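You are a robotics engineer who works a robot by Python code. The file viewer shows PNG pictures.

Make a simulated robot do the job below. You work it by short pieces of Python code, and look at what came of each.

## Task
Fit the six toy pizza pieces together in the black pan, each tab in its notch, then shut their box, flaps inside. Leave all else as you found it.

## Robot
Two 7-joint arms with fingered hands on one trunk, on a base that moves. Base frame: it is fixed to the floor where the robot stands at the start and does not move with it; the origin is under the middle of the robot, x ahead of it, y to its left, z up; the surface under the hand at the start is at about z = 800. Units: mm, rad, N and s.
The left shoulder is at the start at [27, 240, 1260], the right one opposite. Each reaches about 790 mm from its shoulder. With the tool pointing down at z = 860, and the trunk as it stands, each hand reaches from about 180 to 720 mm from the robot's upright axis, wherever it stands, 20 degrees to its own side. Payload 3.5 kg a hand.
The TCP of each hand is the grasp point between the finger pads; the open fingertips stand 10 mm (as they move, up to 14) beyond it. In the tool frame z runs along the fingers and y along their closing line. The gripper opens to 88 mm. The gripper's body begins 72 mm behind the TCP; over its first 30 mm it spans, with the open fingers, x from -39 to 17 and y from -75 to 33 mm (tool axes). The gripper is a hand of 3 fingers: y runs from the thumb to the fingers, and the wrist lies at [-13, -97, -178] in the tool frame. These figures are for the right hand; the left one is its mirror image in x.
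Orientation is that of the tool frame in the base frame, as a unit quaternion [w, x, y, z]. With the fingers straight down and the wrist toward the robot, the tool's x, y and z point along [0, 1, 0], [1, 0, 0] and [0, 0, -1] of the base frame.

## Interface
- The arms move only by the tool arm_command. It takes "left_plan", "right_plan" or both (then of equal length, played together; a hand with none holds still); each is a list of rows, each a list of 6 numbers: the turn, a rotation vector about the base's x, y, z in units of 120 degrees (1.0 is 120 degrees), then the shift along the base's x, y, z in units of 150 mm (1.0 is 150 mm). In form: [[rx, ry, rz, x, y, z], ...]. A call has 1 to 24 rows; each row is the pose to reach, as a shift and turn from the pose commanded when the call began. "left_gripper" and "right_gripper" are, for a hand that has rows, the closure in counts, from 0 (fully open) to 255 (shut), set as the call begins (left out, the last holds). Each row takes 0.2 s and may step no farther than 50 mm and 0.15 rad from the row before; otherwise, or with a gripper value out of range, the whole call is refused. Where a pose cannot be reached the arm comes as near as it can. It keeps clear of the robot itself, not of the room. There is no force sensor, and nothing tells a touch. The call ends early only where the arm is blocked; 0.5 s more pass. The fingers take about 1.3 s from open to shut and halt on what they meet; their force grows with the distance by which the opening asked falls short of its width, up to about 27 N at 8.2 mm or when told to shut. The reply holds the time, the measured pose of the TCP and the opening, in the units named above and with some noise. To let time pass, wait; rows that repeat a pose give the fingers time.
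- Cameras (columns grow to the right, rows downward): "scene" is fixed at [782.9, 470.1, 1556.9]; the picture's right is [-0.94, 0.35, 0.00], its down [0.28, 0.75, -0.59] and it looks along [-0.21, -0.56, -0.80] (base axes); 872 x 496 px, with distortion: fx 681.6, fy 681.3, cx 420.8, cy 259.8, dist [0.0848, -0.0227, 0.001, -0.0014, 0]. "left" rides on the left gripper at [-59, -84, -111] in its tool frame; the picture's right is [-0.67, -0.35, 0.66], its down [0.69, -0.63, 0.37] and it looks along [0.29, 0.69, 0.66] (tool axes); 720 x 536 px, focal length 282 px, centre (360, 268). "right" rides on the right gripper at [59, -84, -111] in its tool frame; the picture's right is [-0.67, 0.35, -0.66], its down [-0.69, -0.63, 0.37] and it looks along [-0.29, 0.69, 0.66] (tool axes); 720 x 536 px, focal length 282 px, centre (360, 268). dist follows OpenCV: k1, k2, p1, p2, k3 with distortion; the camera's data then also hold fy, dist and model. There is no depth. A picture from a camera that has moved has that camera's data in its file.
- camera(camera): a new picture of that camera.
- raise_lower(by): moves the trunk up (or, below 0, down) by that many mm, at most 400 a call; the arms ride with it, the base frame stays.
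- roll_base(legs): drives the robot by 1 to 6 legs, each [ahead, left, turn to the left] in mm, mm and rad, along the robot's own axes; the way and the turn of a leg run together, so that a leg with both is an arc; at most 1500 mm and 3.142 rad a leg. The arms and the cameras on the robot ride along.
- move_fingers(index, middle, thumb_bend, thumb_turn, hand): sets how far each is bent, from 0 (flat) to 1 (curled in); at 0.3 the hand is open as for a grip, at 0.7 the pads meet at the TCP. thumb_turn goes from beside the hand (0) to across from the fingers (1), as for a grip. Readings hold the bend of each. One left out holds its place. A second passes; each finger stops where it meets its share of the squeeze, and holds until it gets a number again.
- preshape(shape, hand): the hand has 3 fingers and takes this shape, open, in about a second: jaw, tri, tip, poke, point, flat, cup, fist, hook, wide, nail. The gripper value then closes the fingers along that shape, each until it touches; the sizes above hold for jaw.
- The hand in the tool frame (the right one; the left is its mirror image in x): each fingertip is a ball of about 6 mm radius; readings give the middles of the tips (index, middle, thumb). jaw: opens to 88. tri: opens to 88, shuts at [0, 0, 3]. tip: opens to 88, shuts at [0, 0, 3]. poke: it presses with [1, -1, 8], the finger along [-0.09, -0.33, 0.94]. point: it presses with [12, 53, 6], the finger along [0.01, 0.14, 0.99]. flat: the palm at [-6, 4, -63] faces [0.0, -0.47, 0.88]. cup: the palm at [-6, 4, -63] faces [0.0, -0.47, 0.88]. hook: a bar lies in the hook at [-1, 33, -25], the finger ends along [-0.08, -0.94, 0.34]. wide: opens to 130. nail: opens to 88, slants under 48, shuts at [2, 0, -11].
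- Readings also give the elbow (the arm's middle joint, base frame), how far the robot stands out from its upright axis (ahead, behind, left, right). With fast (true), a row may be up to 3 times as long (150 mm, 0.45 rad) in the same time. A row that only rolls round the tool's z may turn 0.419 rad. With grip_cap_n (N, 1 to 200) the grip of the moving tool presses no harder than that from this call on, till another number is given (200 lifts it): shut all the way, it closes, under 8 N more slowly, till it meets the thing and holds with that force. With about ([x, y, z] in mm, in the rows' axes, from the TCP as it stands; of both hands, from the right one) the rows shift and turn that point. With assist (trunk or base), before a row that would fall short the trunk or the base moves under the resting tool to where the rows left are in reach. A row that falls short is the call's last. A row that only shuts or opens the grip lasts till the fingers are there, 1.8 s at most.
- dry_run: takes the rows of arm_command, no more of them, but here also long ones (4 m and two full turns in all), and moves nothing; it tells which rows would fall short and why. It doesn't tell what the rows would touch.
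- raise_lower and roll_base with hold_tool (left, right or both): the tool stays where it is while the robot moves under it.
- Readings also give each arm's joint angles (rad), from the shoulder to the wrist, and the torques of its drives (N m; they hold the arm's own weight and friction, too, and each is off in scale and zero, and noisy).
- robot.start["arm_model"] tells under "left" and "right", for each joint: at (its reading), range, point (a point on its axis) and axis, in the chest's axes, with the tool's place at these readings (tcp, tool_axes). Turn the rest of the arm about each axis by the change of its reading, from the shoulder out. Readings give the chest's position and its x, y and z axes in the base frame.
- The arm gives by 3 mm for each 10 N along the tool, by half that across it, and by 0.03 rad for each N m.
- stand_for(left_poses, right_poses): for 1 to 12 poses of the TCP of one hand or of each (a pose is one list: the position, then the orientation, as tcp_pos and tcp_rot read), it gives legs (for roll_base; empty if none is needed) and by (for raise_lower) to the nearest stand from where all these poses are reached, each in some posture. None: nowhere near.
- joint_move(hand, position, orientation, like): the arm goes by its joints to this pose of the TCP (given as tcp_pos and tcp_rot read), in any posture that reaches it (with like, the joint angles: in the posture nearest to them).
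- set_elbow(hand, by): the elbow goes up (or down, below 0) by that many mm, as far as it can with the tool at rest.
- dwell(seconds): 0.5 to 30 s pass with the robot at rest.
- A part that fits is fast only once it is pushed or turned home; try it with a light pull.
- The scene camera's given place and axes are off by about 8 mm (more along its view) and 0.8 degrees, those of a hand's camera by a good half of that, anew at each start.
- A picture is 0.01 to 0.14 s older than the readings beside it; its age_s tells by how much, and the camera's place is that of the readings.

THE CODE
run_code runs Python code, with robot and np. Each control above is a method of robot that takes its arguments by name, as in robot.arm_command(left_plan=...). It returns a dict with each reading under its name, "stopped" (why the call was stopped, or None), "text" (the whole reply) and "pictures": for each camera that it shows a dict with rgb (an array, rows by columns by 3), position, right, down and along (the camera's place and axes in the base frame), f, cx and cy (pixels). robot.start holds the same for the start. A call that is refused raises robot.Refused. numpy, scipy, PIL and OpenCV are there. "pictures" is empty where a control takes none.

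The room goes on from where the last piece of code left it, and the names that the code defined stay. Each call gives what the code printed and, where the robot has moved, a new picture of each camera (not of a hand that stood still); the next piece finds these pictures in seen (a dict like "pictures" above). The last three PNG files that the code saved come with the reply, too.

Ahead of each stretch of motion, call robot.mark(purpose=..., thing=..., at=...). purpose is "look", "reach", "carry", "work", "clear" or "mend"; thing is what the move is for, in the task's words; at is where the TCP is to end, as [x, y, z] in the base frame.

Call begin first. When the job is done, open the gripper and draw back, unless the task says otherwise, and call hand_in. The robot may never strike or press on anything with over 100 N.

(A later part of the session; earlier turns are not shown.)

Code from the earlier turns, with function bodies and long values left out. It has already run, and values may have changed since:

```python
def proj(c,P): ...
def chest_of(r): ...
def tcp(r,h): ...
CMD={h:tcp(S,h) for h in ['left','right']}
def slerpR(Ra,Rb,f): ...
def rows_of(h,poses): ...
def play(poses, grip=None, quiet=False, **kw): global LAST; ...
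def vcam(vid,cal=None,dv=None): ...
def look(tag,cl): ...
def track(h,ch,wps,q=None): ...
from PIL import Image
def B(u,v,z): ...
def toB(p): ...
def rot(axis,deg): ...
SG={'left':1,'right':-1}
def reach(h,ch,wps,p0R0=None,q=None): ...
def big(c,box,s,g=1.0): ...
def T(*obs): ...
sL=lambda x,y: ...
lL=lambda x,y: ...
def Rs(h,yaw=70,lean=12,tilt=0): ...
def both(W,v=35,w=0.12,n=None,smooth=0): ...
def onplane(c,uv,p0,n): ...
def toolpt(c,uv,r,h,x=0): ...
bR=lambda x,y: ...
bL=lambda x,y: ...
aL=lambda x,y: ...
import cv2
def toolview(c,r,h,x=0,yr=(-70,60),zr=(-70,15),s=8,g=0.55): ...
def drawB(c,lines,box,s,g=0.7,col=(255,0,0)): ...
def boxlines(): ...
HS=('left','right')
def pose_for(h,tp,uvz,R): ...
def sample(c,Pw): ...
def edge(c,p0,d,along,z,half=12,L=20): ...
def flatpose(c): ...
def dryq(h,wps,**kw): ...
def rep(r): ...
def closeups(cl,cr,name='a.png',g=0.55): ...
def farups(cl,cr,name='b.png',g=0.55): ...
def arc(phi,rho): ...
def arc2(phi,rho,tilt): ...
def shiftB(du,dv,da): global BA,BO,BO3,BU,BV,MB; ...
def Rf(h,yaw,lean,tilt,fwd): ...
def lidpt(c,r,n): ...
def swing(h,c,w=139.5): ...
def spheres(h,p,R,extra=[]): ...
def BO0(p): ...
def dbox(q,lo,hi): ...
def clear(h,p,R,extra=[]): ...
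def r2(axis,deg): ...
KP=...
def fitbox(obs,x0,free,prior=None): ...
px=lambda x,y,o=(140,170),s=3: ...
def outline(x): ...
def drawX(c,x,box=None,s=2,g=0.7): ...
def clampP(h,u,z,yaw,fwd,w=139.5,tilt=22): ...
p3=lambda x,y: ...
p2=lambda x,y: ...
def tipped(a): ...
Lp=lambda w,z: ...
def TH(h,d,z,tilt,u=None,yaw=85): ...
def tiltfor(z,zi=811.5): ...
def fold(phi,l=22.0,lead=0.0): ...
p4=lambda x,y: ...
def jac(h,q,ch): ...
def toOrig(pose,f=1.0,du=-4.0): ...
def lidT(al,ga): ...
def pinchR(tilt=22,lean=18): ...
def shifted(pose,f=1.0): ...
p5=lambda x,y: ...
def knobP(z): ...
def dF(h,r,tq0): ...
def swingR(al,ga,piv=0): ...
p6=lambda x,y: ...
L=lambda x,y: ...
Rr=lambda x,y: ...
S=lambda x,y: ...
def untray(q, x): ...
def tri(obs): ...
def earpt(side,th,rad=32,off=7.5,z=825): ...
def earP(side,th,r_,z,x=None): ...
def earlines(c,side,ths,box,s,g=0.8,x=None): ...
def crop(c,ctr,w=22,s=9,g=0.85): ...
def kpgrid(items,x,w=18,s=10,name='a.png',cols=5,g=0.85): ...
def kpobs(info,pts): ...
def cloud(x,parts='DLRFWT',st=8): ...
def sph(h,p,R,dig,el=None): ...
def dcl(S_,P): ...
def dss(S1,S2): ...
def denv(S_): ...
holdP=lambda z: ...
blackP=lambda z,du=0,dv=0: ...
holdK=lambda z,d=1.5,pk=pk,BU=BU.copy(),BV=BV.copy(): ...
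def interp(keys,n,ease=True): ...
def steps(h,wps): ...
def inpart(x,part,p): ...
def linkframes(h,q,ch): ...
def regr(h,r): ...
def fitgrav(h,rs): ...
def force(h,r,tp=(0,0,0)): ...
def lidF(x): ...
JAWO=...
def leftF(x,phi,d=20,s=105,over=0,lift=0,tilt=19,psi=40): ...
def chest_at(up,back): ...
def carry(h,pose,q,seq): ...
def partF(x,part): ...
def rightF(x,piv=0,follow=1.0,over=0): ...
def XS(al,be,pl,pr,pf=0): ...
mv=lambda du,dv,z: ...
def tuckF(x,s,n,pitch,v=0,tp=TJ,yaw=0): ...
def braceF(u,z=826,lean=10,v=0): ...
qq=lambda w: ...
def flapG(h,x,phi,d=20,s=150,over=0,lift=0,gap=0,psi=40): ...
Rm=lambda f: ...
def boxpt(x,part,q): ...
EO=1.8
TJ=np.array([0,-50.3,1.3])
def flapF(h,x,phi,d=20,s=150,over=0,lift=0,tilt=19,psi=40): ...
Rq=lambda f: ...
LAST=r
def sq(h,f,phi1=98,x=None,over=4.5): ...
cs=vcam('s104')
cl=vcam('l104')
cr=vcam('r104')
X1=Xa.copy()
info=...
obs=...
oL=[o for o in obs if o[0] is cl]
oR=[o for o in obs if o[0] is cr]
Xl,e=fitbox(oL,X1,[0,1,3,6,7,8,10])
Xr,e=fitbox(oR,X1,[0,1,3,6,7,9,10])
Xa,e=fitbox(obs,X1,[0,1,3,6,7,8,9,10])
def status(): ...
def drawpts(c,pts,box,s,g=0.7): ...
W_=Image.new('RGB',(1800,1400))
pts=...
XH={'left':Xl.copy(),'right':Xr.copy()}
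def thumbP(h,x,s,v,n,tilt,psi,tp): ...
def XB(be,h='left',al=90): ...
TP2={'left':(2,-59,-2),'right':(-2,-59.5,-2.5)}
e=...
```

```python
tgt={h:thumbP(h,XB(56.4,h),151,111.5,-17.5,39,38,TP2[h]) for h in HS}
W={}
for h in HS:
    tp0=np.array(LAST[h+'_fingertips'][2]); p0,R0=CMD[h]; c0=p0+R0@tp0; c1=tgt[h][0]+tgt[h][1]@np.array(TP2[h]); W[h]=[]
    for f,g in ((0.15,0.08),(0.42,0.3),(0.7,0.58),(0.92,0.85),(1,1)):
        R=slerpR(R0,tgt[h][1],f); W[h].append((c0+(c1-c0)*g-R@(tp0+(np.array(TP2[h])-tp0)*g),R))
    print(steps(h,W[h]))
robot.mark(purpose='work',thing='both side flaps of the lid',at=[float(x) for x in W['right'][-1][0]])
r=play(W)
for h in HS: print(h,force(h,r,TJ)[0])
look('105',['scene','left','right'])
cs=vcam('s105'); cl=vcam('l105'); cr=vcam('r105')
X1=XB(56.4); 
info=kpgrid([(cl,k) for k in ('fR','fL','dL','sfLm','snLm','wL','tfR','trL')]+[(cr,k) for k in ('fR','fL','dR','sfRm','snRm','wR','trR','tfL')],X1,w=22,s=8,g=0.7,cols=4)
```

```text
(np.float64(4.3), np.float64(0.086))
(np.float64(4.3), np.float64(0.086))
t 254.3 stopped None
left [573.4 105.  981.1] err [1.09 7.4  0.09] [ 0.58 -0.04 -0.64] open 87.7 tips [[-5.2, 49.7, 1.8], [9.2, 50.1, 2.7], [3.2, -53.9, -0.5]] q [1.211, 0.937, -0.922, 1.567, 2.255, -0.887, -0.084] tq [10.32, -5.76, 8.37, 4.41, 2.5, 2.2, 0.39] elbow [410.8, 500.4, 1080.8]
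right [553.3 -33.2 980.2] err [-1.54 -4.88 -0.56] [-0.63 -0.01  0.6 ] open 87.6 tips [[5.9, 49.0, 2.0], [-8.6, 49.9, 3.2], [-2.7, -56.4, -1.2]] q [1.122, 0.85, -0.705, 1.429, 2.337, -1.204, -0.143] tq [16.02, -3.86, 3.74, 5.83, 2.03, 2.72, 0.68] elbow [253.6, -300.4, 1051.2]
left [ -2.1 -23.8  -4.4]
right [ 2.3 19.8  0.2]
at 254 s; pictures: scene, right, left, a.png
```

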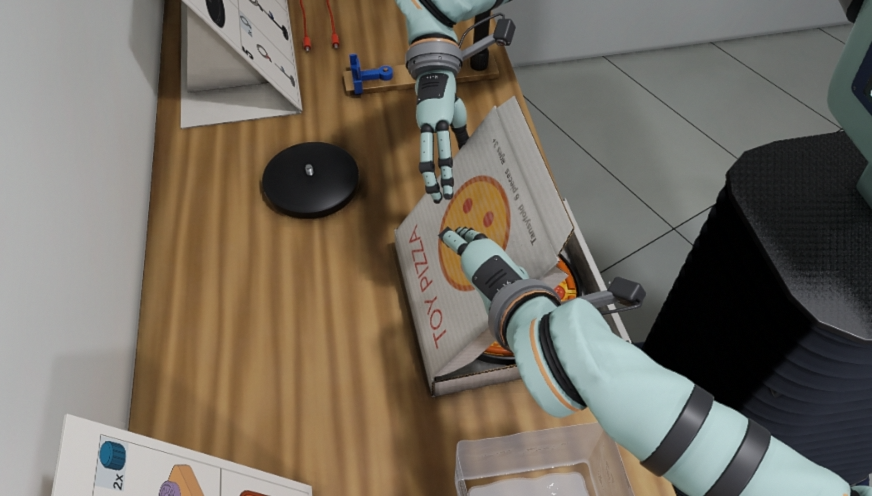

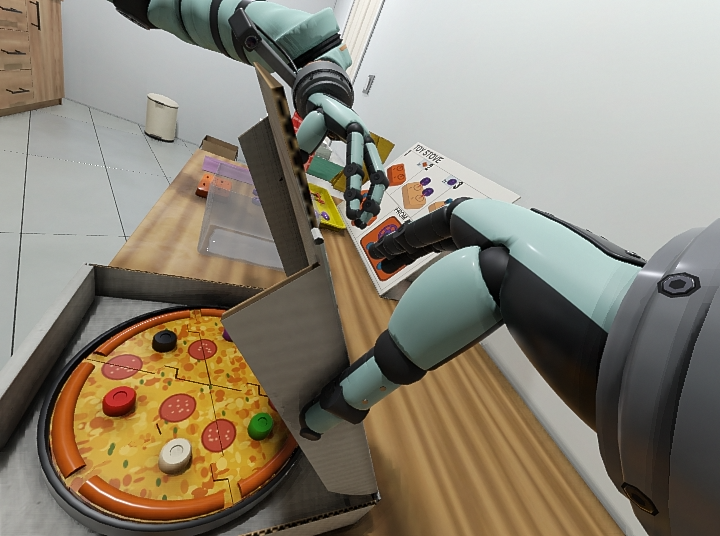

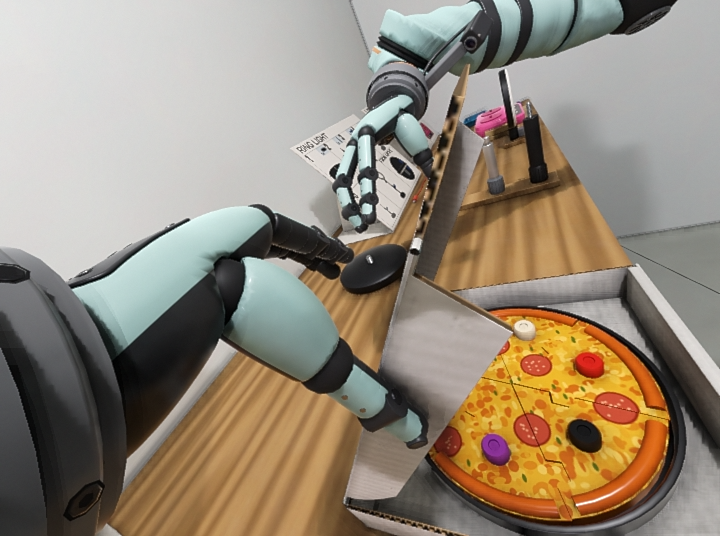

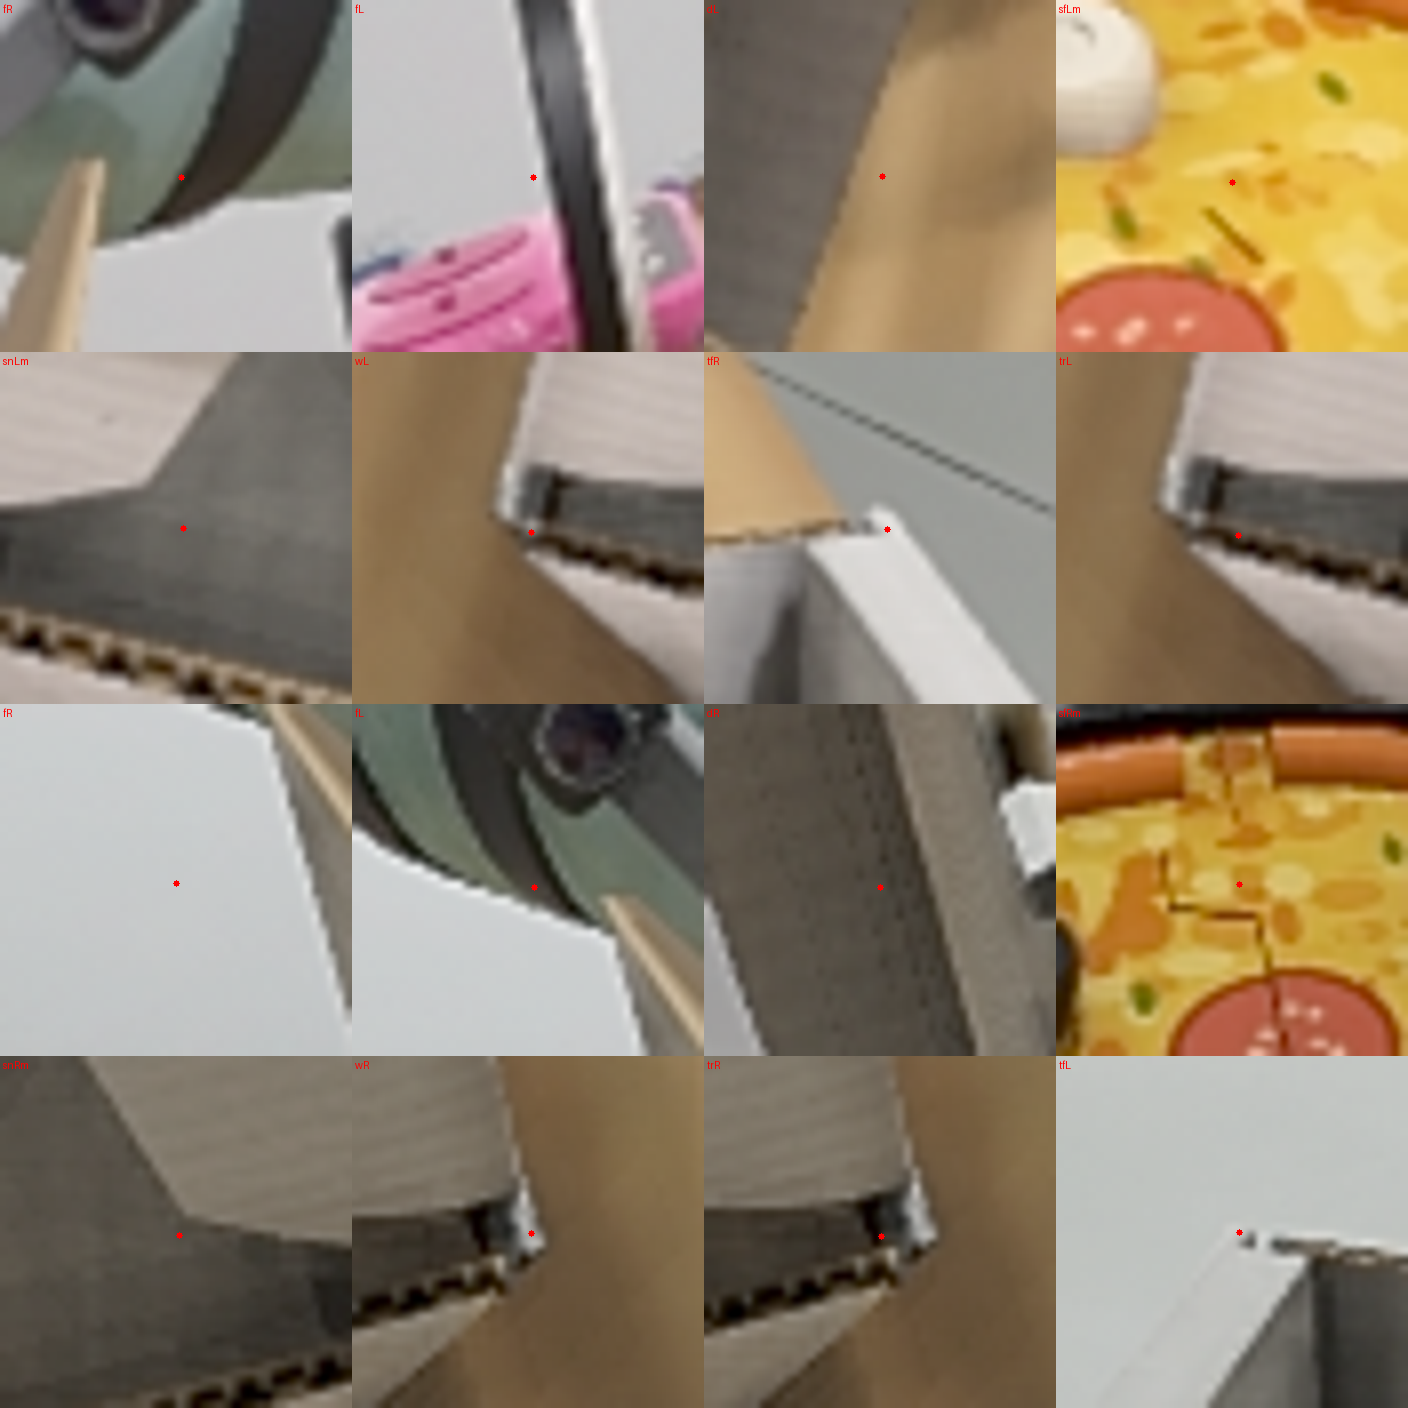

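```python
obs104=obs
X1=XB(58.6); X1[8]=X1[9]=90
info=kpgrid([(cl,k) for k in ('fR','fL','dL','sfLm','snLm','wL','tfR','sfRm')]+[(cr,k) for k in ('fR','fL','dR','sfRm','snRm','wR','sfLm','tfL')],X1,w=22,s=8,g=0.6,cols=4)
```

```text
at 254 s; pictures: a.png
```

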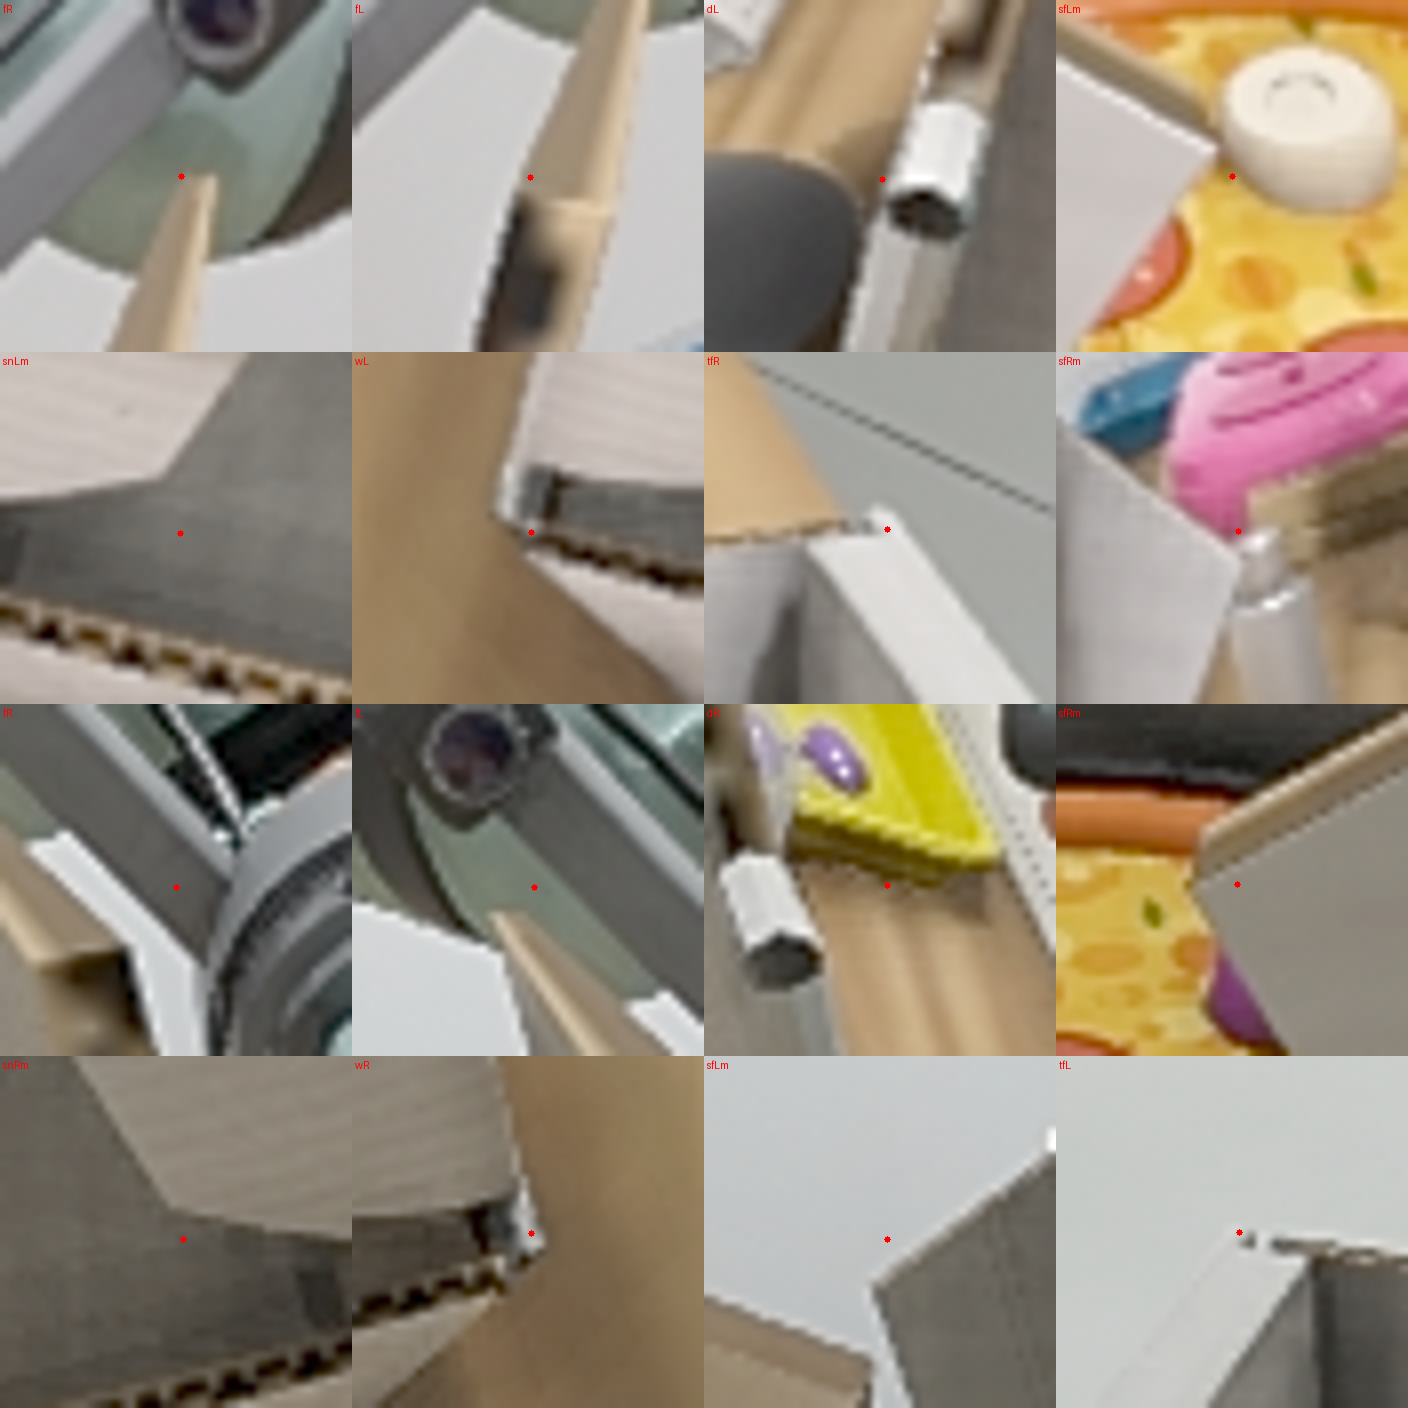

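```python
obs=kpobs(info,[(216,176),(614,205),(963,205),(1218,135),(160,470),(522,532),(880,526),(1240,565),(35,965),(492,912),(748,955),(1197,858),(172,1200),(515,1272),(873,1287),(1245,1242)])
EOS=0.0; EOF_=0.0
def boxpt(x,part,q):
    du,dv,dz,yaw,tilt,roll,al,ga,pL,pR,pF=x; q=np.array(q,float)
    Y_=np.array([0,1,0.]); X_=np.array([1,0,0.])
    def about(q,o,ax,a): o=np.array(o,float); return o+r2(ax,a)@(q-o)
    if part=='L': q=about(q,(0,110.5,EOS),X_,pL)
    if part=='R': q=about(q,(0,-110.5,EOS),X_,-pR)
    if part=='F': q=about(q,(271,0,EOF_),Y_,-pF)
    if part in 'LRFD': q=about(q,(43,0,EO),Y_,-ga)
    if part in 'LRFDW': q=about(q,(3,0,EO),Y_,-al)
    q=r2((0,0,1),yaw)@r2(Y_,-tilt)@r2(X_,roll)@q
    return B(q[0]+du,q[1]+dv,802.5+q[2]+dz)
oL=[o for o in obs if o[0] is cl]; oR=[o for o in obs if o[0] is cr]
for EOS in (1.8,0.0):
    print('EOS',EOS)
    Xl,e=fitbox(oL,X1,[0,1,3,6,7,8,9]); print(e.round(1))
    Xr,e=fitbox(oR,X1,[0,1,3,6,7,8,9]); print(e.round(1))
    Xa,e=fitbox(obs,X1,[0,1,3,6,7,8,9]); print(e.round(1))
status()
o,M=lidF(Xa)
for k in ('sfLm','sfRm','fL','fR'):
    oo=[(c,uv) for c,kk,uv in obs if kk==k]; P_,res=tri(oo); print(k,(M.T@(P_-o)).round(1),res.round(1))
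```

```text
EOS 1.8
{'du': -0.8, 'dv': -3.8, 'dz': 0.0, 'yaw': -1.1, 'tilt': 0.0, 'roll': 0.0, 'alpha': 90.7, 'gamma': 31.4, 'phiL': 96.1, 'phiR': 116.9, 'phiF': 1.8} rms 1.8
[-0.1  0.8  0.   1.1 -2.1  0.1  5.7 -0.7  2.9  0.9  0.3 -1.4  0.1  0.6  0.1  0.2]
{'du': -1.8, 'dv': -5.2, 'dz': 0.0, 'yaw': -1.2, 'tilt': 0.0, 'roll': 0.0, 'alpha': 87.2, 'gamma': 35.5, 'phiL': 105.5, 'phiR': 99.6, 'phiF': 1.8} rms 2.03
[-0.6 -1.3  1.2  0.   3.9  0.8 -4.4  0.1  1.3 -0.7  4.5 -1.8  0.4 -0.4 -0.1 -0.6]
{'du': -1.3, 'dv': -5.5, 'dz': 0.0, 'yaw': -1.3, 'tilt': 0.0, 'roll': 0.0, 'alpha': 88.1, 'gamma': 34.4, 'phiL': 94.7, 'phiR': 99.6, 'phiF': 1.8} rms 2.28
[ 0.9  1.9  1.2  5.1 -1.   0.   4.3  0.2  1.3 -0.9 -0.6 -4.8  0.7 -0.2  3.  -1.2  1.1 -2.4  1.8 -0.2  5.2  0.3 -3.8 -0.2  1.2 -0.3  4.4 -1.3  0.1 -2.   0.6
 -0.4]
EOS 0.0
{'du': -0.8, 'dv': -3.5, 'dz': 0.0, 'yaw': -1.1, 'tilt': 0.0, 'roll': 0.0, 'alpha': 91.2, 'gamma': 30.9, 'phiL': 91.6, 'phiR': 106.7, 'phiF': 1.8} rms 0.77
[ 0.   0.6  1.   0.4 -1.4  0.2  0.  -0.6  0.3  1.5  0.6 -0.9  0.1  0.8 -0.5 -1.1]
{'du': -1.8, 'dv': -5.4, 'dz': 0.0, 'yaw': -1.3, 'tilt': 0.0, 'roll': 0.0, 'alpha': 87.7, 'gamma': 35.0, 'phiL': 100.4, 'phiR': 95.1, 'phiF': 1.8} rms 1.89
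[-3.5 -2.3  0.4 -0.2  1.6  0.7 -0.2  0.   3.5 -0.3  4.1 -1.4  1.8 -1.2 -0.1 -0.5]
{'du': -1.3, 'dv': -5.3, 'dz': 0.0, 'yaw': -1.2, 'tilt': 0.0, 'roll': 0.0, 'alpha': 89.1, 'gamma': 33.4, 'phiL': 90.0, 'phiR': 94.2, 'phiF': 1.8} rms 2.0
[ 1.4  1.4  3.2  3.3  0.7 -0.6 -0.3 -0.  -0.8 -0.2  0.  -4.2  0.7 -0.1  1.3 -2.2 -0.6 -4.2  1.2 -0.8  3.8 -0.9  1.  -0.3  3.3  0.4  3.7 -1.5  1.7 -3.1  0.6
 -0.5]
left [array([155.6,  29.6,  40.2]), array([143.9,  34.4,  47.2]), array([149.3, 115.3, -18.4])] thumb on flap [192.3 128.8  -5.3] beta 57.9
right [array([155.9, -24.5,  38.9]), array([143.8, -28.7,  46. ]), array([ 150. , -112.5,  -19.5])] thumb on flap [ 193.  -129.8   -3.7] beta 57.3
sfLm [209.  108.3 -32.2] [ 0.3 -0.   1.1  0.2]
sfRm [ 209.8 -106.9  -31.6] [ 1.7 -0.2  0.5  0.1]
fL [258.8  88.9  -1.9] [ 0.8  0.2  2.3 -0.6]
fR [ 259.  -103.    -2.8] [ 1.8  0.9  0.5 -0.2]
at 254 s; pictures: none, as the robot has not moved
```

```python
Xc=np.array([-1.3,-4.4,0,-1.2,0,0,90,32.4,92,95,1.8]); be0=57.6
hp=boxpt(Xc,'D',(43,0,EO)); ax_=lidF(Xc)[1][:,1]; es0=lidF(Xc)[1][:,0]
C0={h:CMD[h] for h in HS}
def down(h,be,rad=0):
    Q=rot(ax_,-(be0-be)); p,R=C0[h]
    return (hp+Q@(p+rad*es0-hp),Q@R)
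print(toB(down('left',40)[0]),toB(C0['left'][0]))
W={h:[down(h,be,1.5*(be0-be)/42) for be in (56,52,47,42.5,40,39.5)] for h in HS}
robot.mark(purpose='work',thing='lid, side flaps into the box',at=[float(x) for x in W['right'][-1][0]])
r=play(W)
for h in HS: print(h,force(h,r,TJ)[0])
look('106',['scene','left','right'])
cs=vcam('s106'); cl=vcam('l106'); cr=vcam('r106')
W_=Image.new('RGB',(1800,1400))
W_.paste(big(cl,(330,386,480,536),6,0.7),(0,0)); W_.paste(big(cr,(240,386,390,536),6,0.6),(900,0)); W_.paste(big(cs,(410,330,520,405),6.5,0.9),(0,900)); W_.paste(big(cs,(380,190,490,265),6.5,0.9),(900,900)); W_.save('a.png')
```

```text
[-103.63   62.59  953.87] [-65.51  61.79 981.01]
t 256.0 stopped None
left [534.4 110.2 954.1] err [1.25 6.9  0.75] [ 0.78 -0.16 -0.57] open 87.7 tips [[-5.2, 49.7, 1.8], [9.2, 50.1, 2.7], [1.1, -54.7, -1.2]] q [1.07, 1.054, -0.951, 1.895, 1.815, -0.525, -0.138] tq [9.86, -8.98, 7.84, 5.47, 2.65, 2.56, 0.59] elbow [381.7, 537.7, 1067.0]
right [515.5 -29.1 954.2] err [-0.21 -6.47  0.83] [-0.8   0.31  0.6 ] open 87.6 tips [[5.9, 49.0, 2.0], [-8.6, 49.9, 3.2], [-1.3, -53.4, 0.3]] q [0.871, 0.922, -0.604, 1.772, 2.051, -0.927, -0.332] tq [14.74, -6.24, 2.57, 8.39, 2.54, 3.15, 0.98] elbow [199.7, -324.4, 1011.6]
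left [ -2.2 -29.3  -5.3]
right [ 1.4 25.9  1. ]
at 256 s; pictures: scene, right, left, a.png
```

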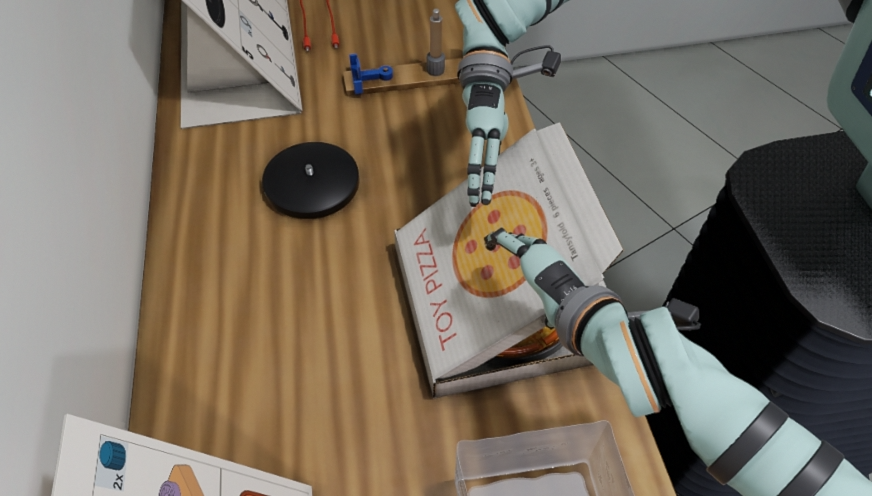

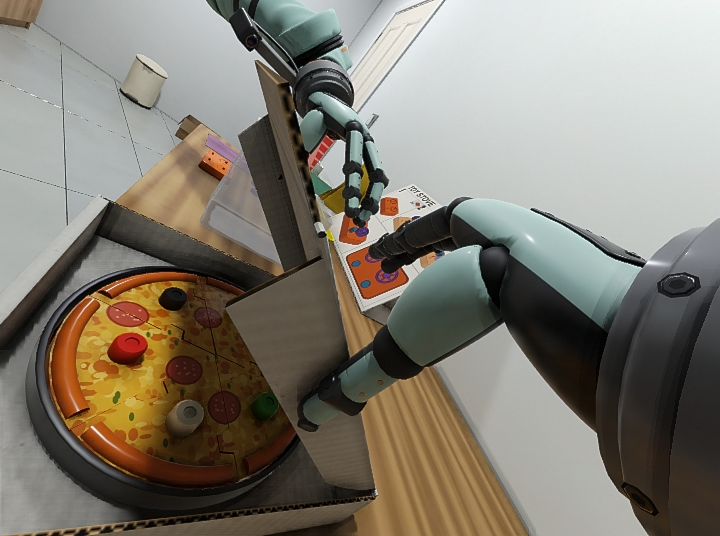

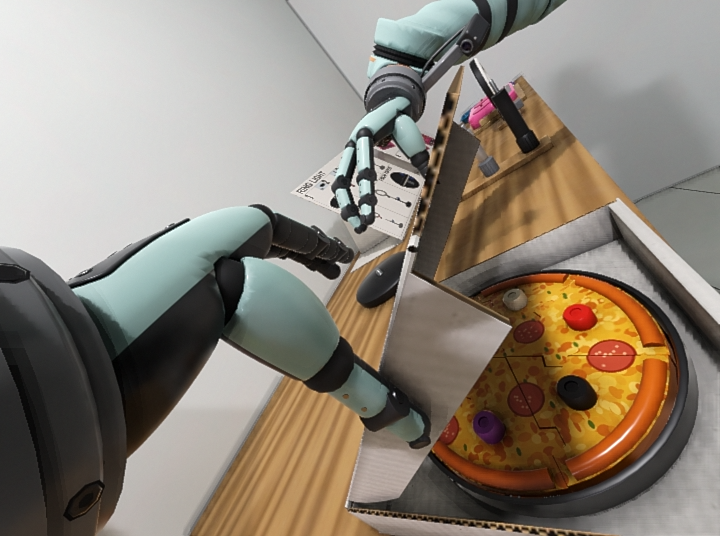

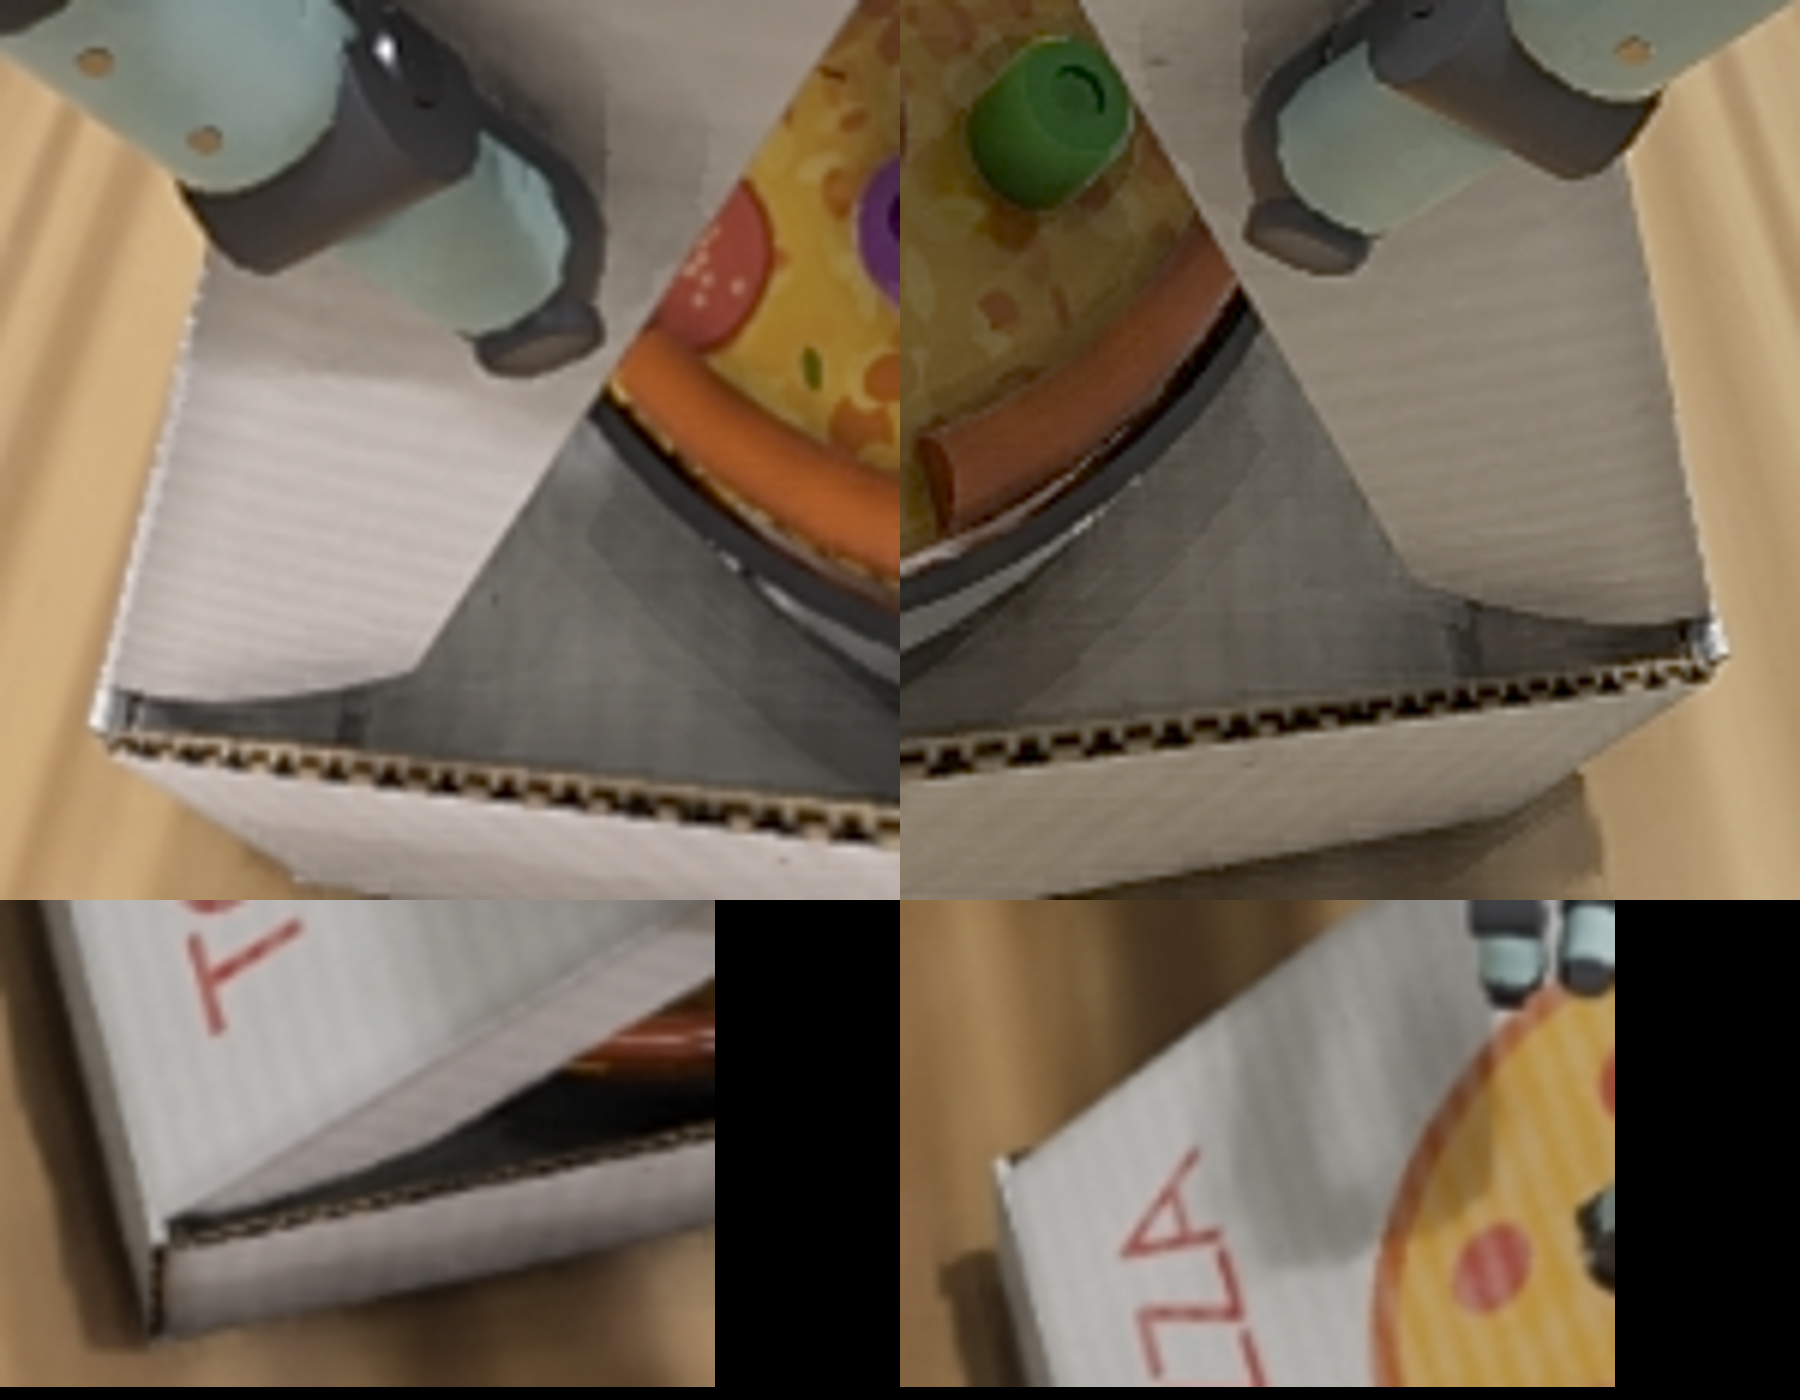

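```python
def down2(h,be,ease):
    p,R=down(h,be,1.5*(be0-be)/42); return (p+SG[h]*ease*ax_,R)
seq=[(37.5,0.2),(33,0.6),(28,1.0),(23,1.4),(18.5,1.6),(15,1.8),(13.5,1.8)]
W={h:[down2(h,*s_) for s_ in seq] for h in HS}
print(robot.dry_run(left_plan=rows_of('left',W['left']),right_plan=rows_of('right',W['right']))['text'].split('\n')[0])
e,q,el=track('left',chest_of(LAST),W['left'],LAST['left_joint angles'])[-1]; d=denv(sph('left',*W['left'][-1],JAWO,el)); print(q,toB(el).round(),d)
if d.get('tub',99)>20:
    robot.mark(purpose='work',thing='lid, side flaps into the box',at=[float(x) for x in W['right'][-1][0]])
    r=play(W)
    for h in HS: print(h,force(h,r,TJ)[0])
    look('107',['scene','left','right'])
    cs=vcam('s107'); cl=vcam('l107'); cr=vcam('r107')
    X1=Xc.copy(); X1[7]=76.5
    drawX(cl,X1,(240,20,720,536),2.6).save('a.png'); drawX(cr,X1,(0,20,480,536),2.6).save('b.png')
```

```text
every row is in reach
[ 0.67  0.95 -0.84  2.06  0.91 -0.27 -0.08] [-367.  485.  979.] {'tub': 30, 'table': 57}
t 258.0 stopped None
left [496.4 116.7 895.3] err [0.36 6.18 0.18] [ 1.28 -0.15 -0.23] open 83.0 tips [[-5.2, 49.7, 1.8], [9.2, 50.1, 2.7], [-0.6, -51.6, 1.2]] q [0.679, 0.976, -0.841, 2.079, 0.946, -0.284, -0.103] tq [7.58, -5.79, 5.38, 6.46, 1.15, 2.45, 0.5] elbow [325.7, 559.4, 987.9]
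right [476.8 -24.4 895.2] err [-1.19 -5.44 -0.32] [-0.95 -0.04  0.22] open 87.6 tips [[5.9, 49.0, 2.0], [-8.6, 49.9, 3.2], [0.9, -53.3, 0.0]] q [0.476, 0.827, -0.473, 1.972, 1.787, -0.654, -0.888] tq [10.82, -3.35, -0.24, 8.38, 1.85, 1.43, 1.08] elbow [116.6, -313.2, 935.8]
left [  2.  -25.3  -3. ]
right [-1.4 19.5  1.4]
at 258 s; pictures: scene, right, left, a.png, b.png
```

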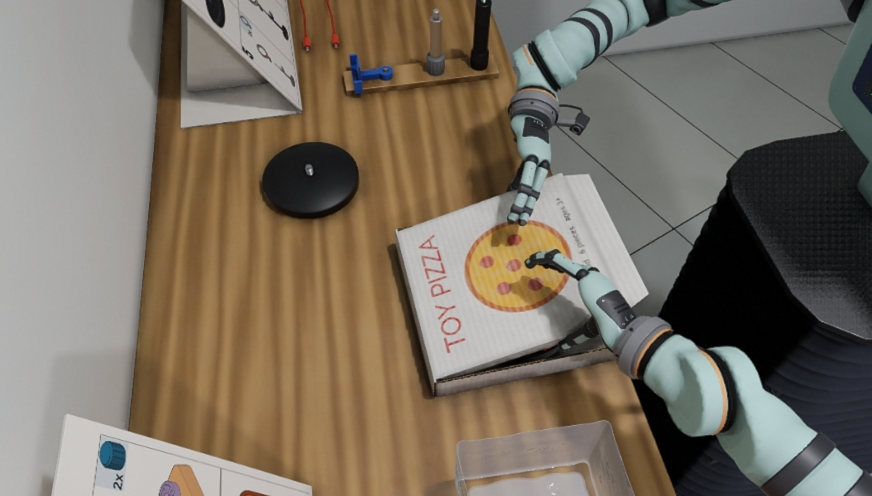

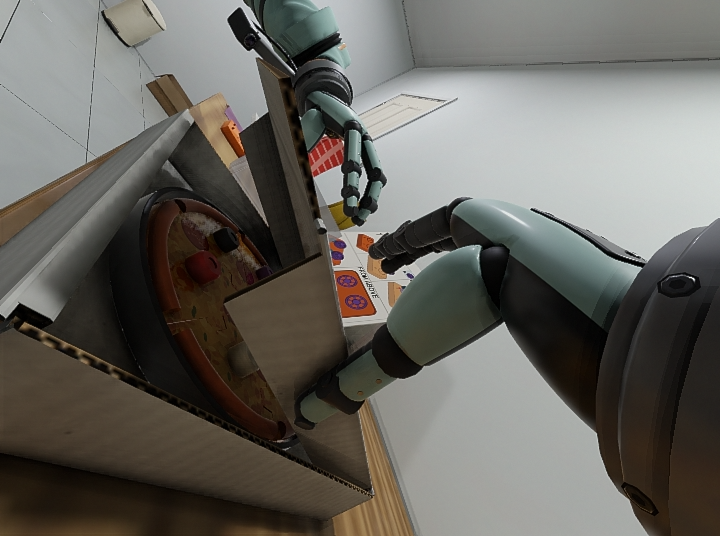

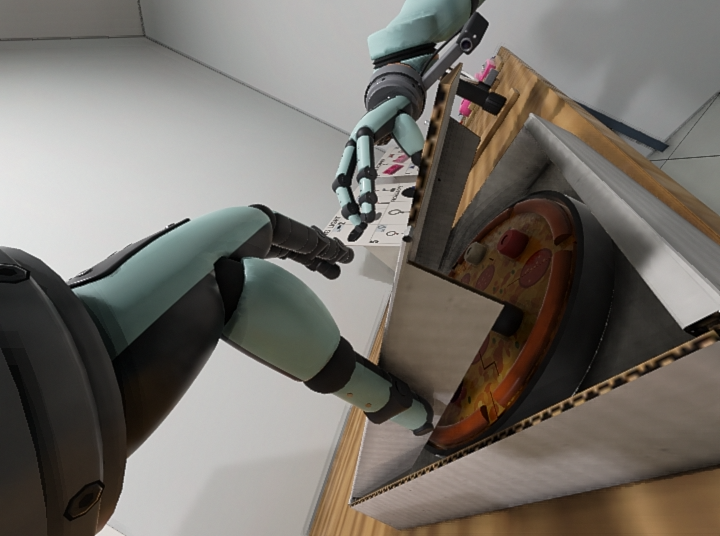

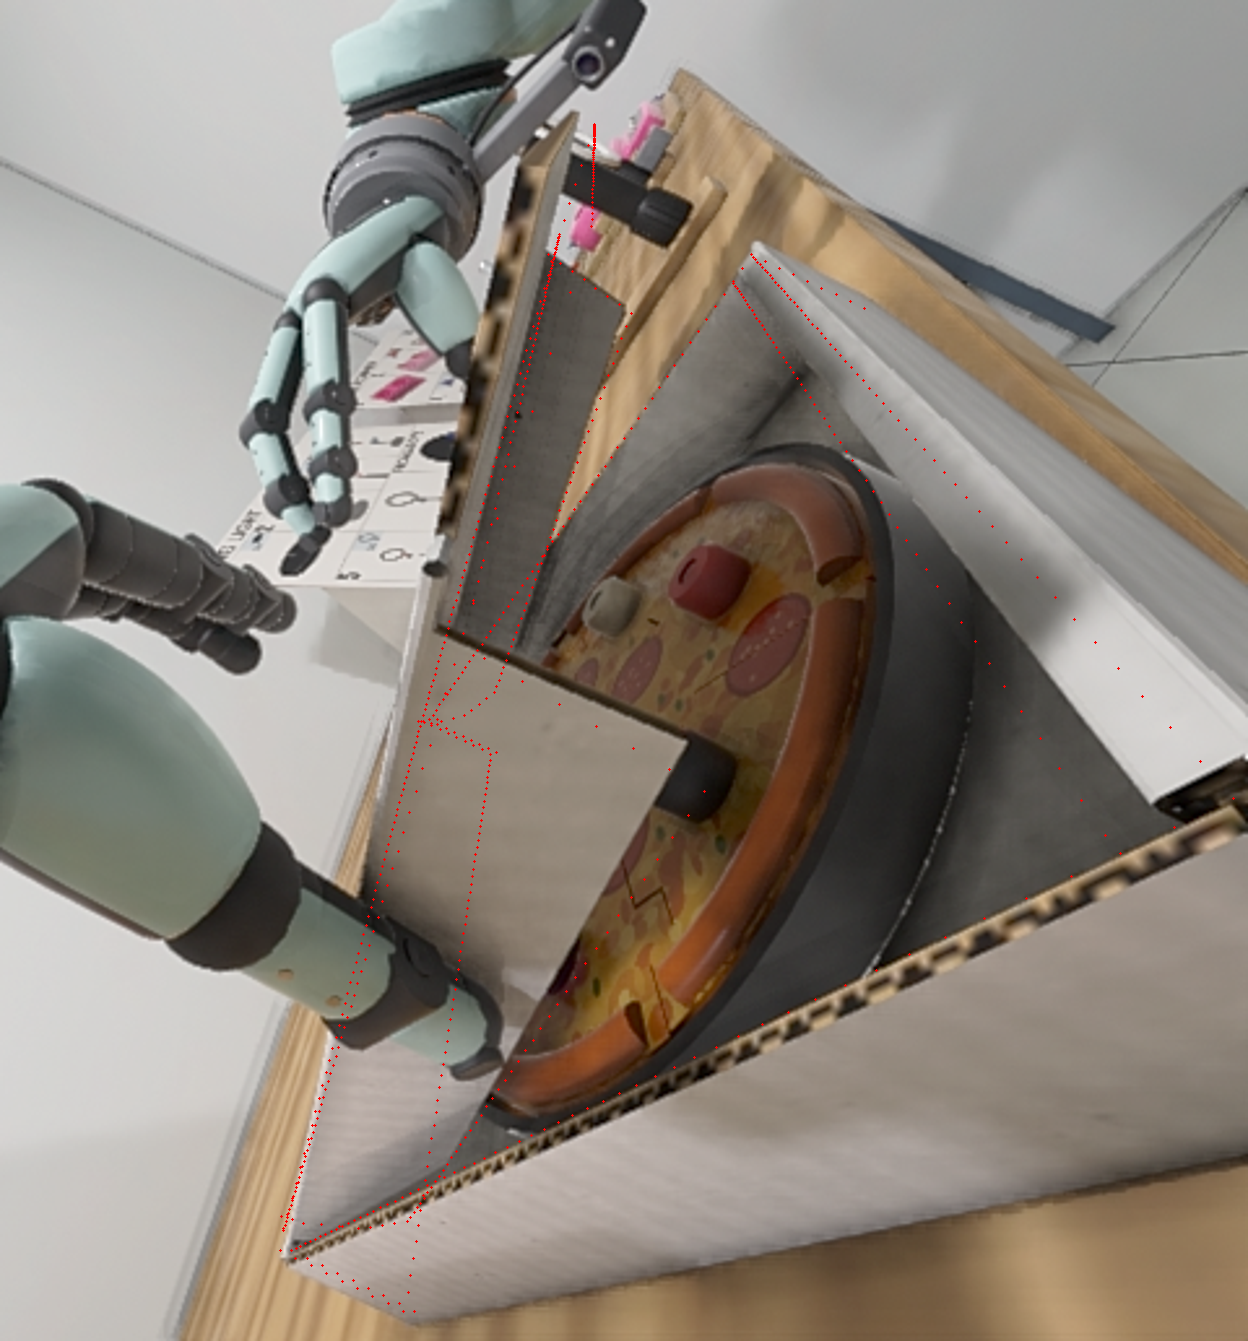

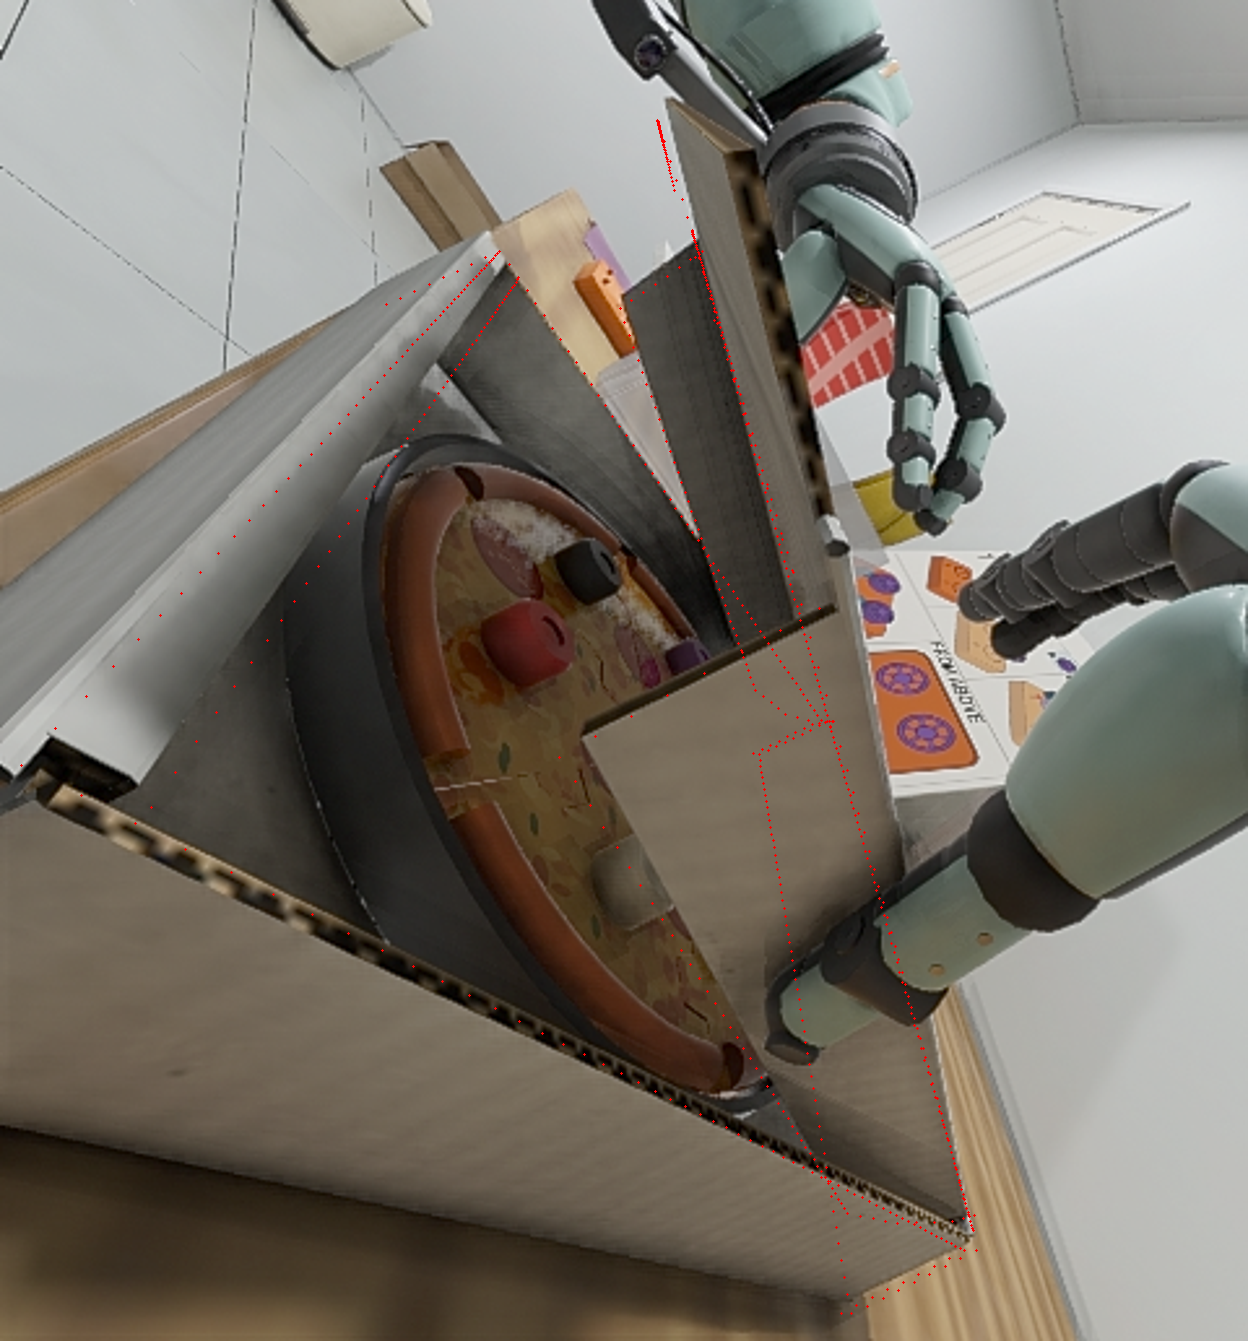

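```python
cs,cl,cr=look('108',['scene','left','right'])
from PIL import Image
for nm,c in (('s',cs),('l',cl),('r',cr)):
    print(c.keys() if isinstance(c,dict) else type(c))
```

```text
dict_keys(['position', 'right', 'down', 'along', 'f', 'cx', 'cy', 'fy', 'dist', 'model', 'age_s', 'rgb', 'spread', 'reply'])
dict_keys(['position', 'right', 'down', 'along', 'f', 'cx', 'cy', 'age_s', 'rgb', 'spread', 'reply'])
dict_keys(['position', 'right', 'down', 'along', 'f', 'cx', 'cy', 'age_s', 'rgb', 'spread', 'reply'])
at 258 s; pictures: none, as the robot has not moved
```

```python
X=Xc.copy(); X[7]=75.5; X[8]=X[9]=95
drawX(cs,X,(250,0,750,330),2.4).save('a.png')
drawX(cl,X,None,1.6).save('b.png')
drawX(cr,X,None,1.6).save('c.png')
print(KP)
```

```text
{'fR': ('F', (302, -94.5, 1.5)), 'fL': ('F', (302, 94.5, 1.5)), 'dR': ('D', (272, -111.5, 1.5)), 'dL': ('D', (272, 111.5, 1.5)), 'sfR': ('R', (254, -141.5, 1.5)), 'sfL': ('L', (254, 141.5, 1.5)), 'snR': ('R', (82, -141.5, 1.5)), 'snL': ('L', (82, 141.5, 1.5)), 'wR': ('W', (42.5, -115.5, 1.5)), 'wL': ('W', (42.5, 115.5, 1.5)), 'trR': ('T', (0, -115, 39)), 'trL': ('T', (0, 115, 39)), 'tfR': ('T', (-236, -115, 39)), 'tfL': ('T', (-236, 115, 39)), 'snLm': ('L', (82, 141.5, 0)), 'sfLm': ('L', (254, 141.5, 0)), 'snRm': ('R', (82, -141.5, 0)), 'sfRm': ('R', (254, -141.5, 0)), 'cL': ('D', (48, 111, 0)), 'cR': ('D', (48, -111, 0)), 'sfLo': ('L', (254, 141.5, 1.5))}
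at 258 s; pictures: a.png, b.png, c.png
```

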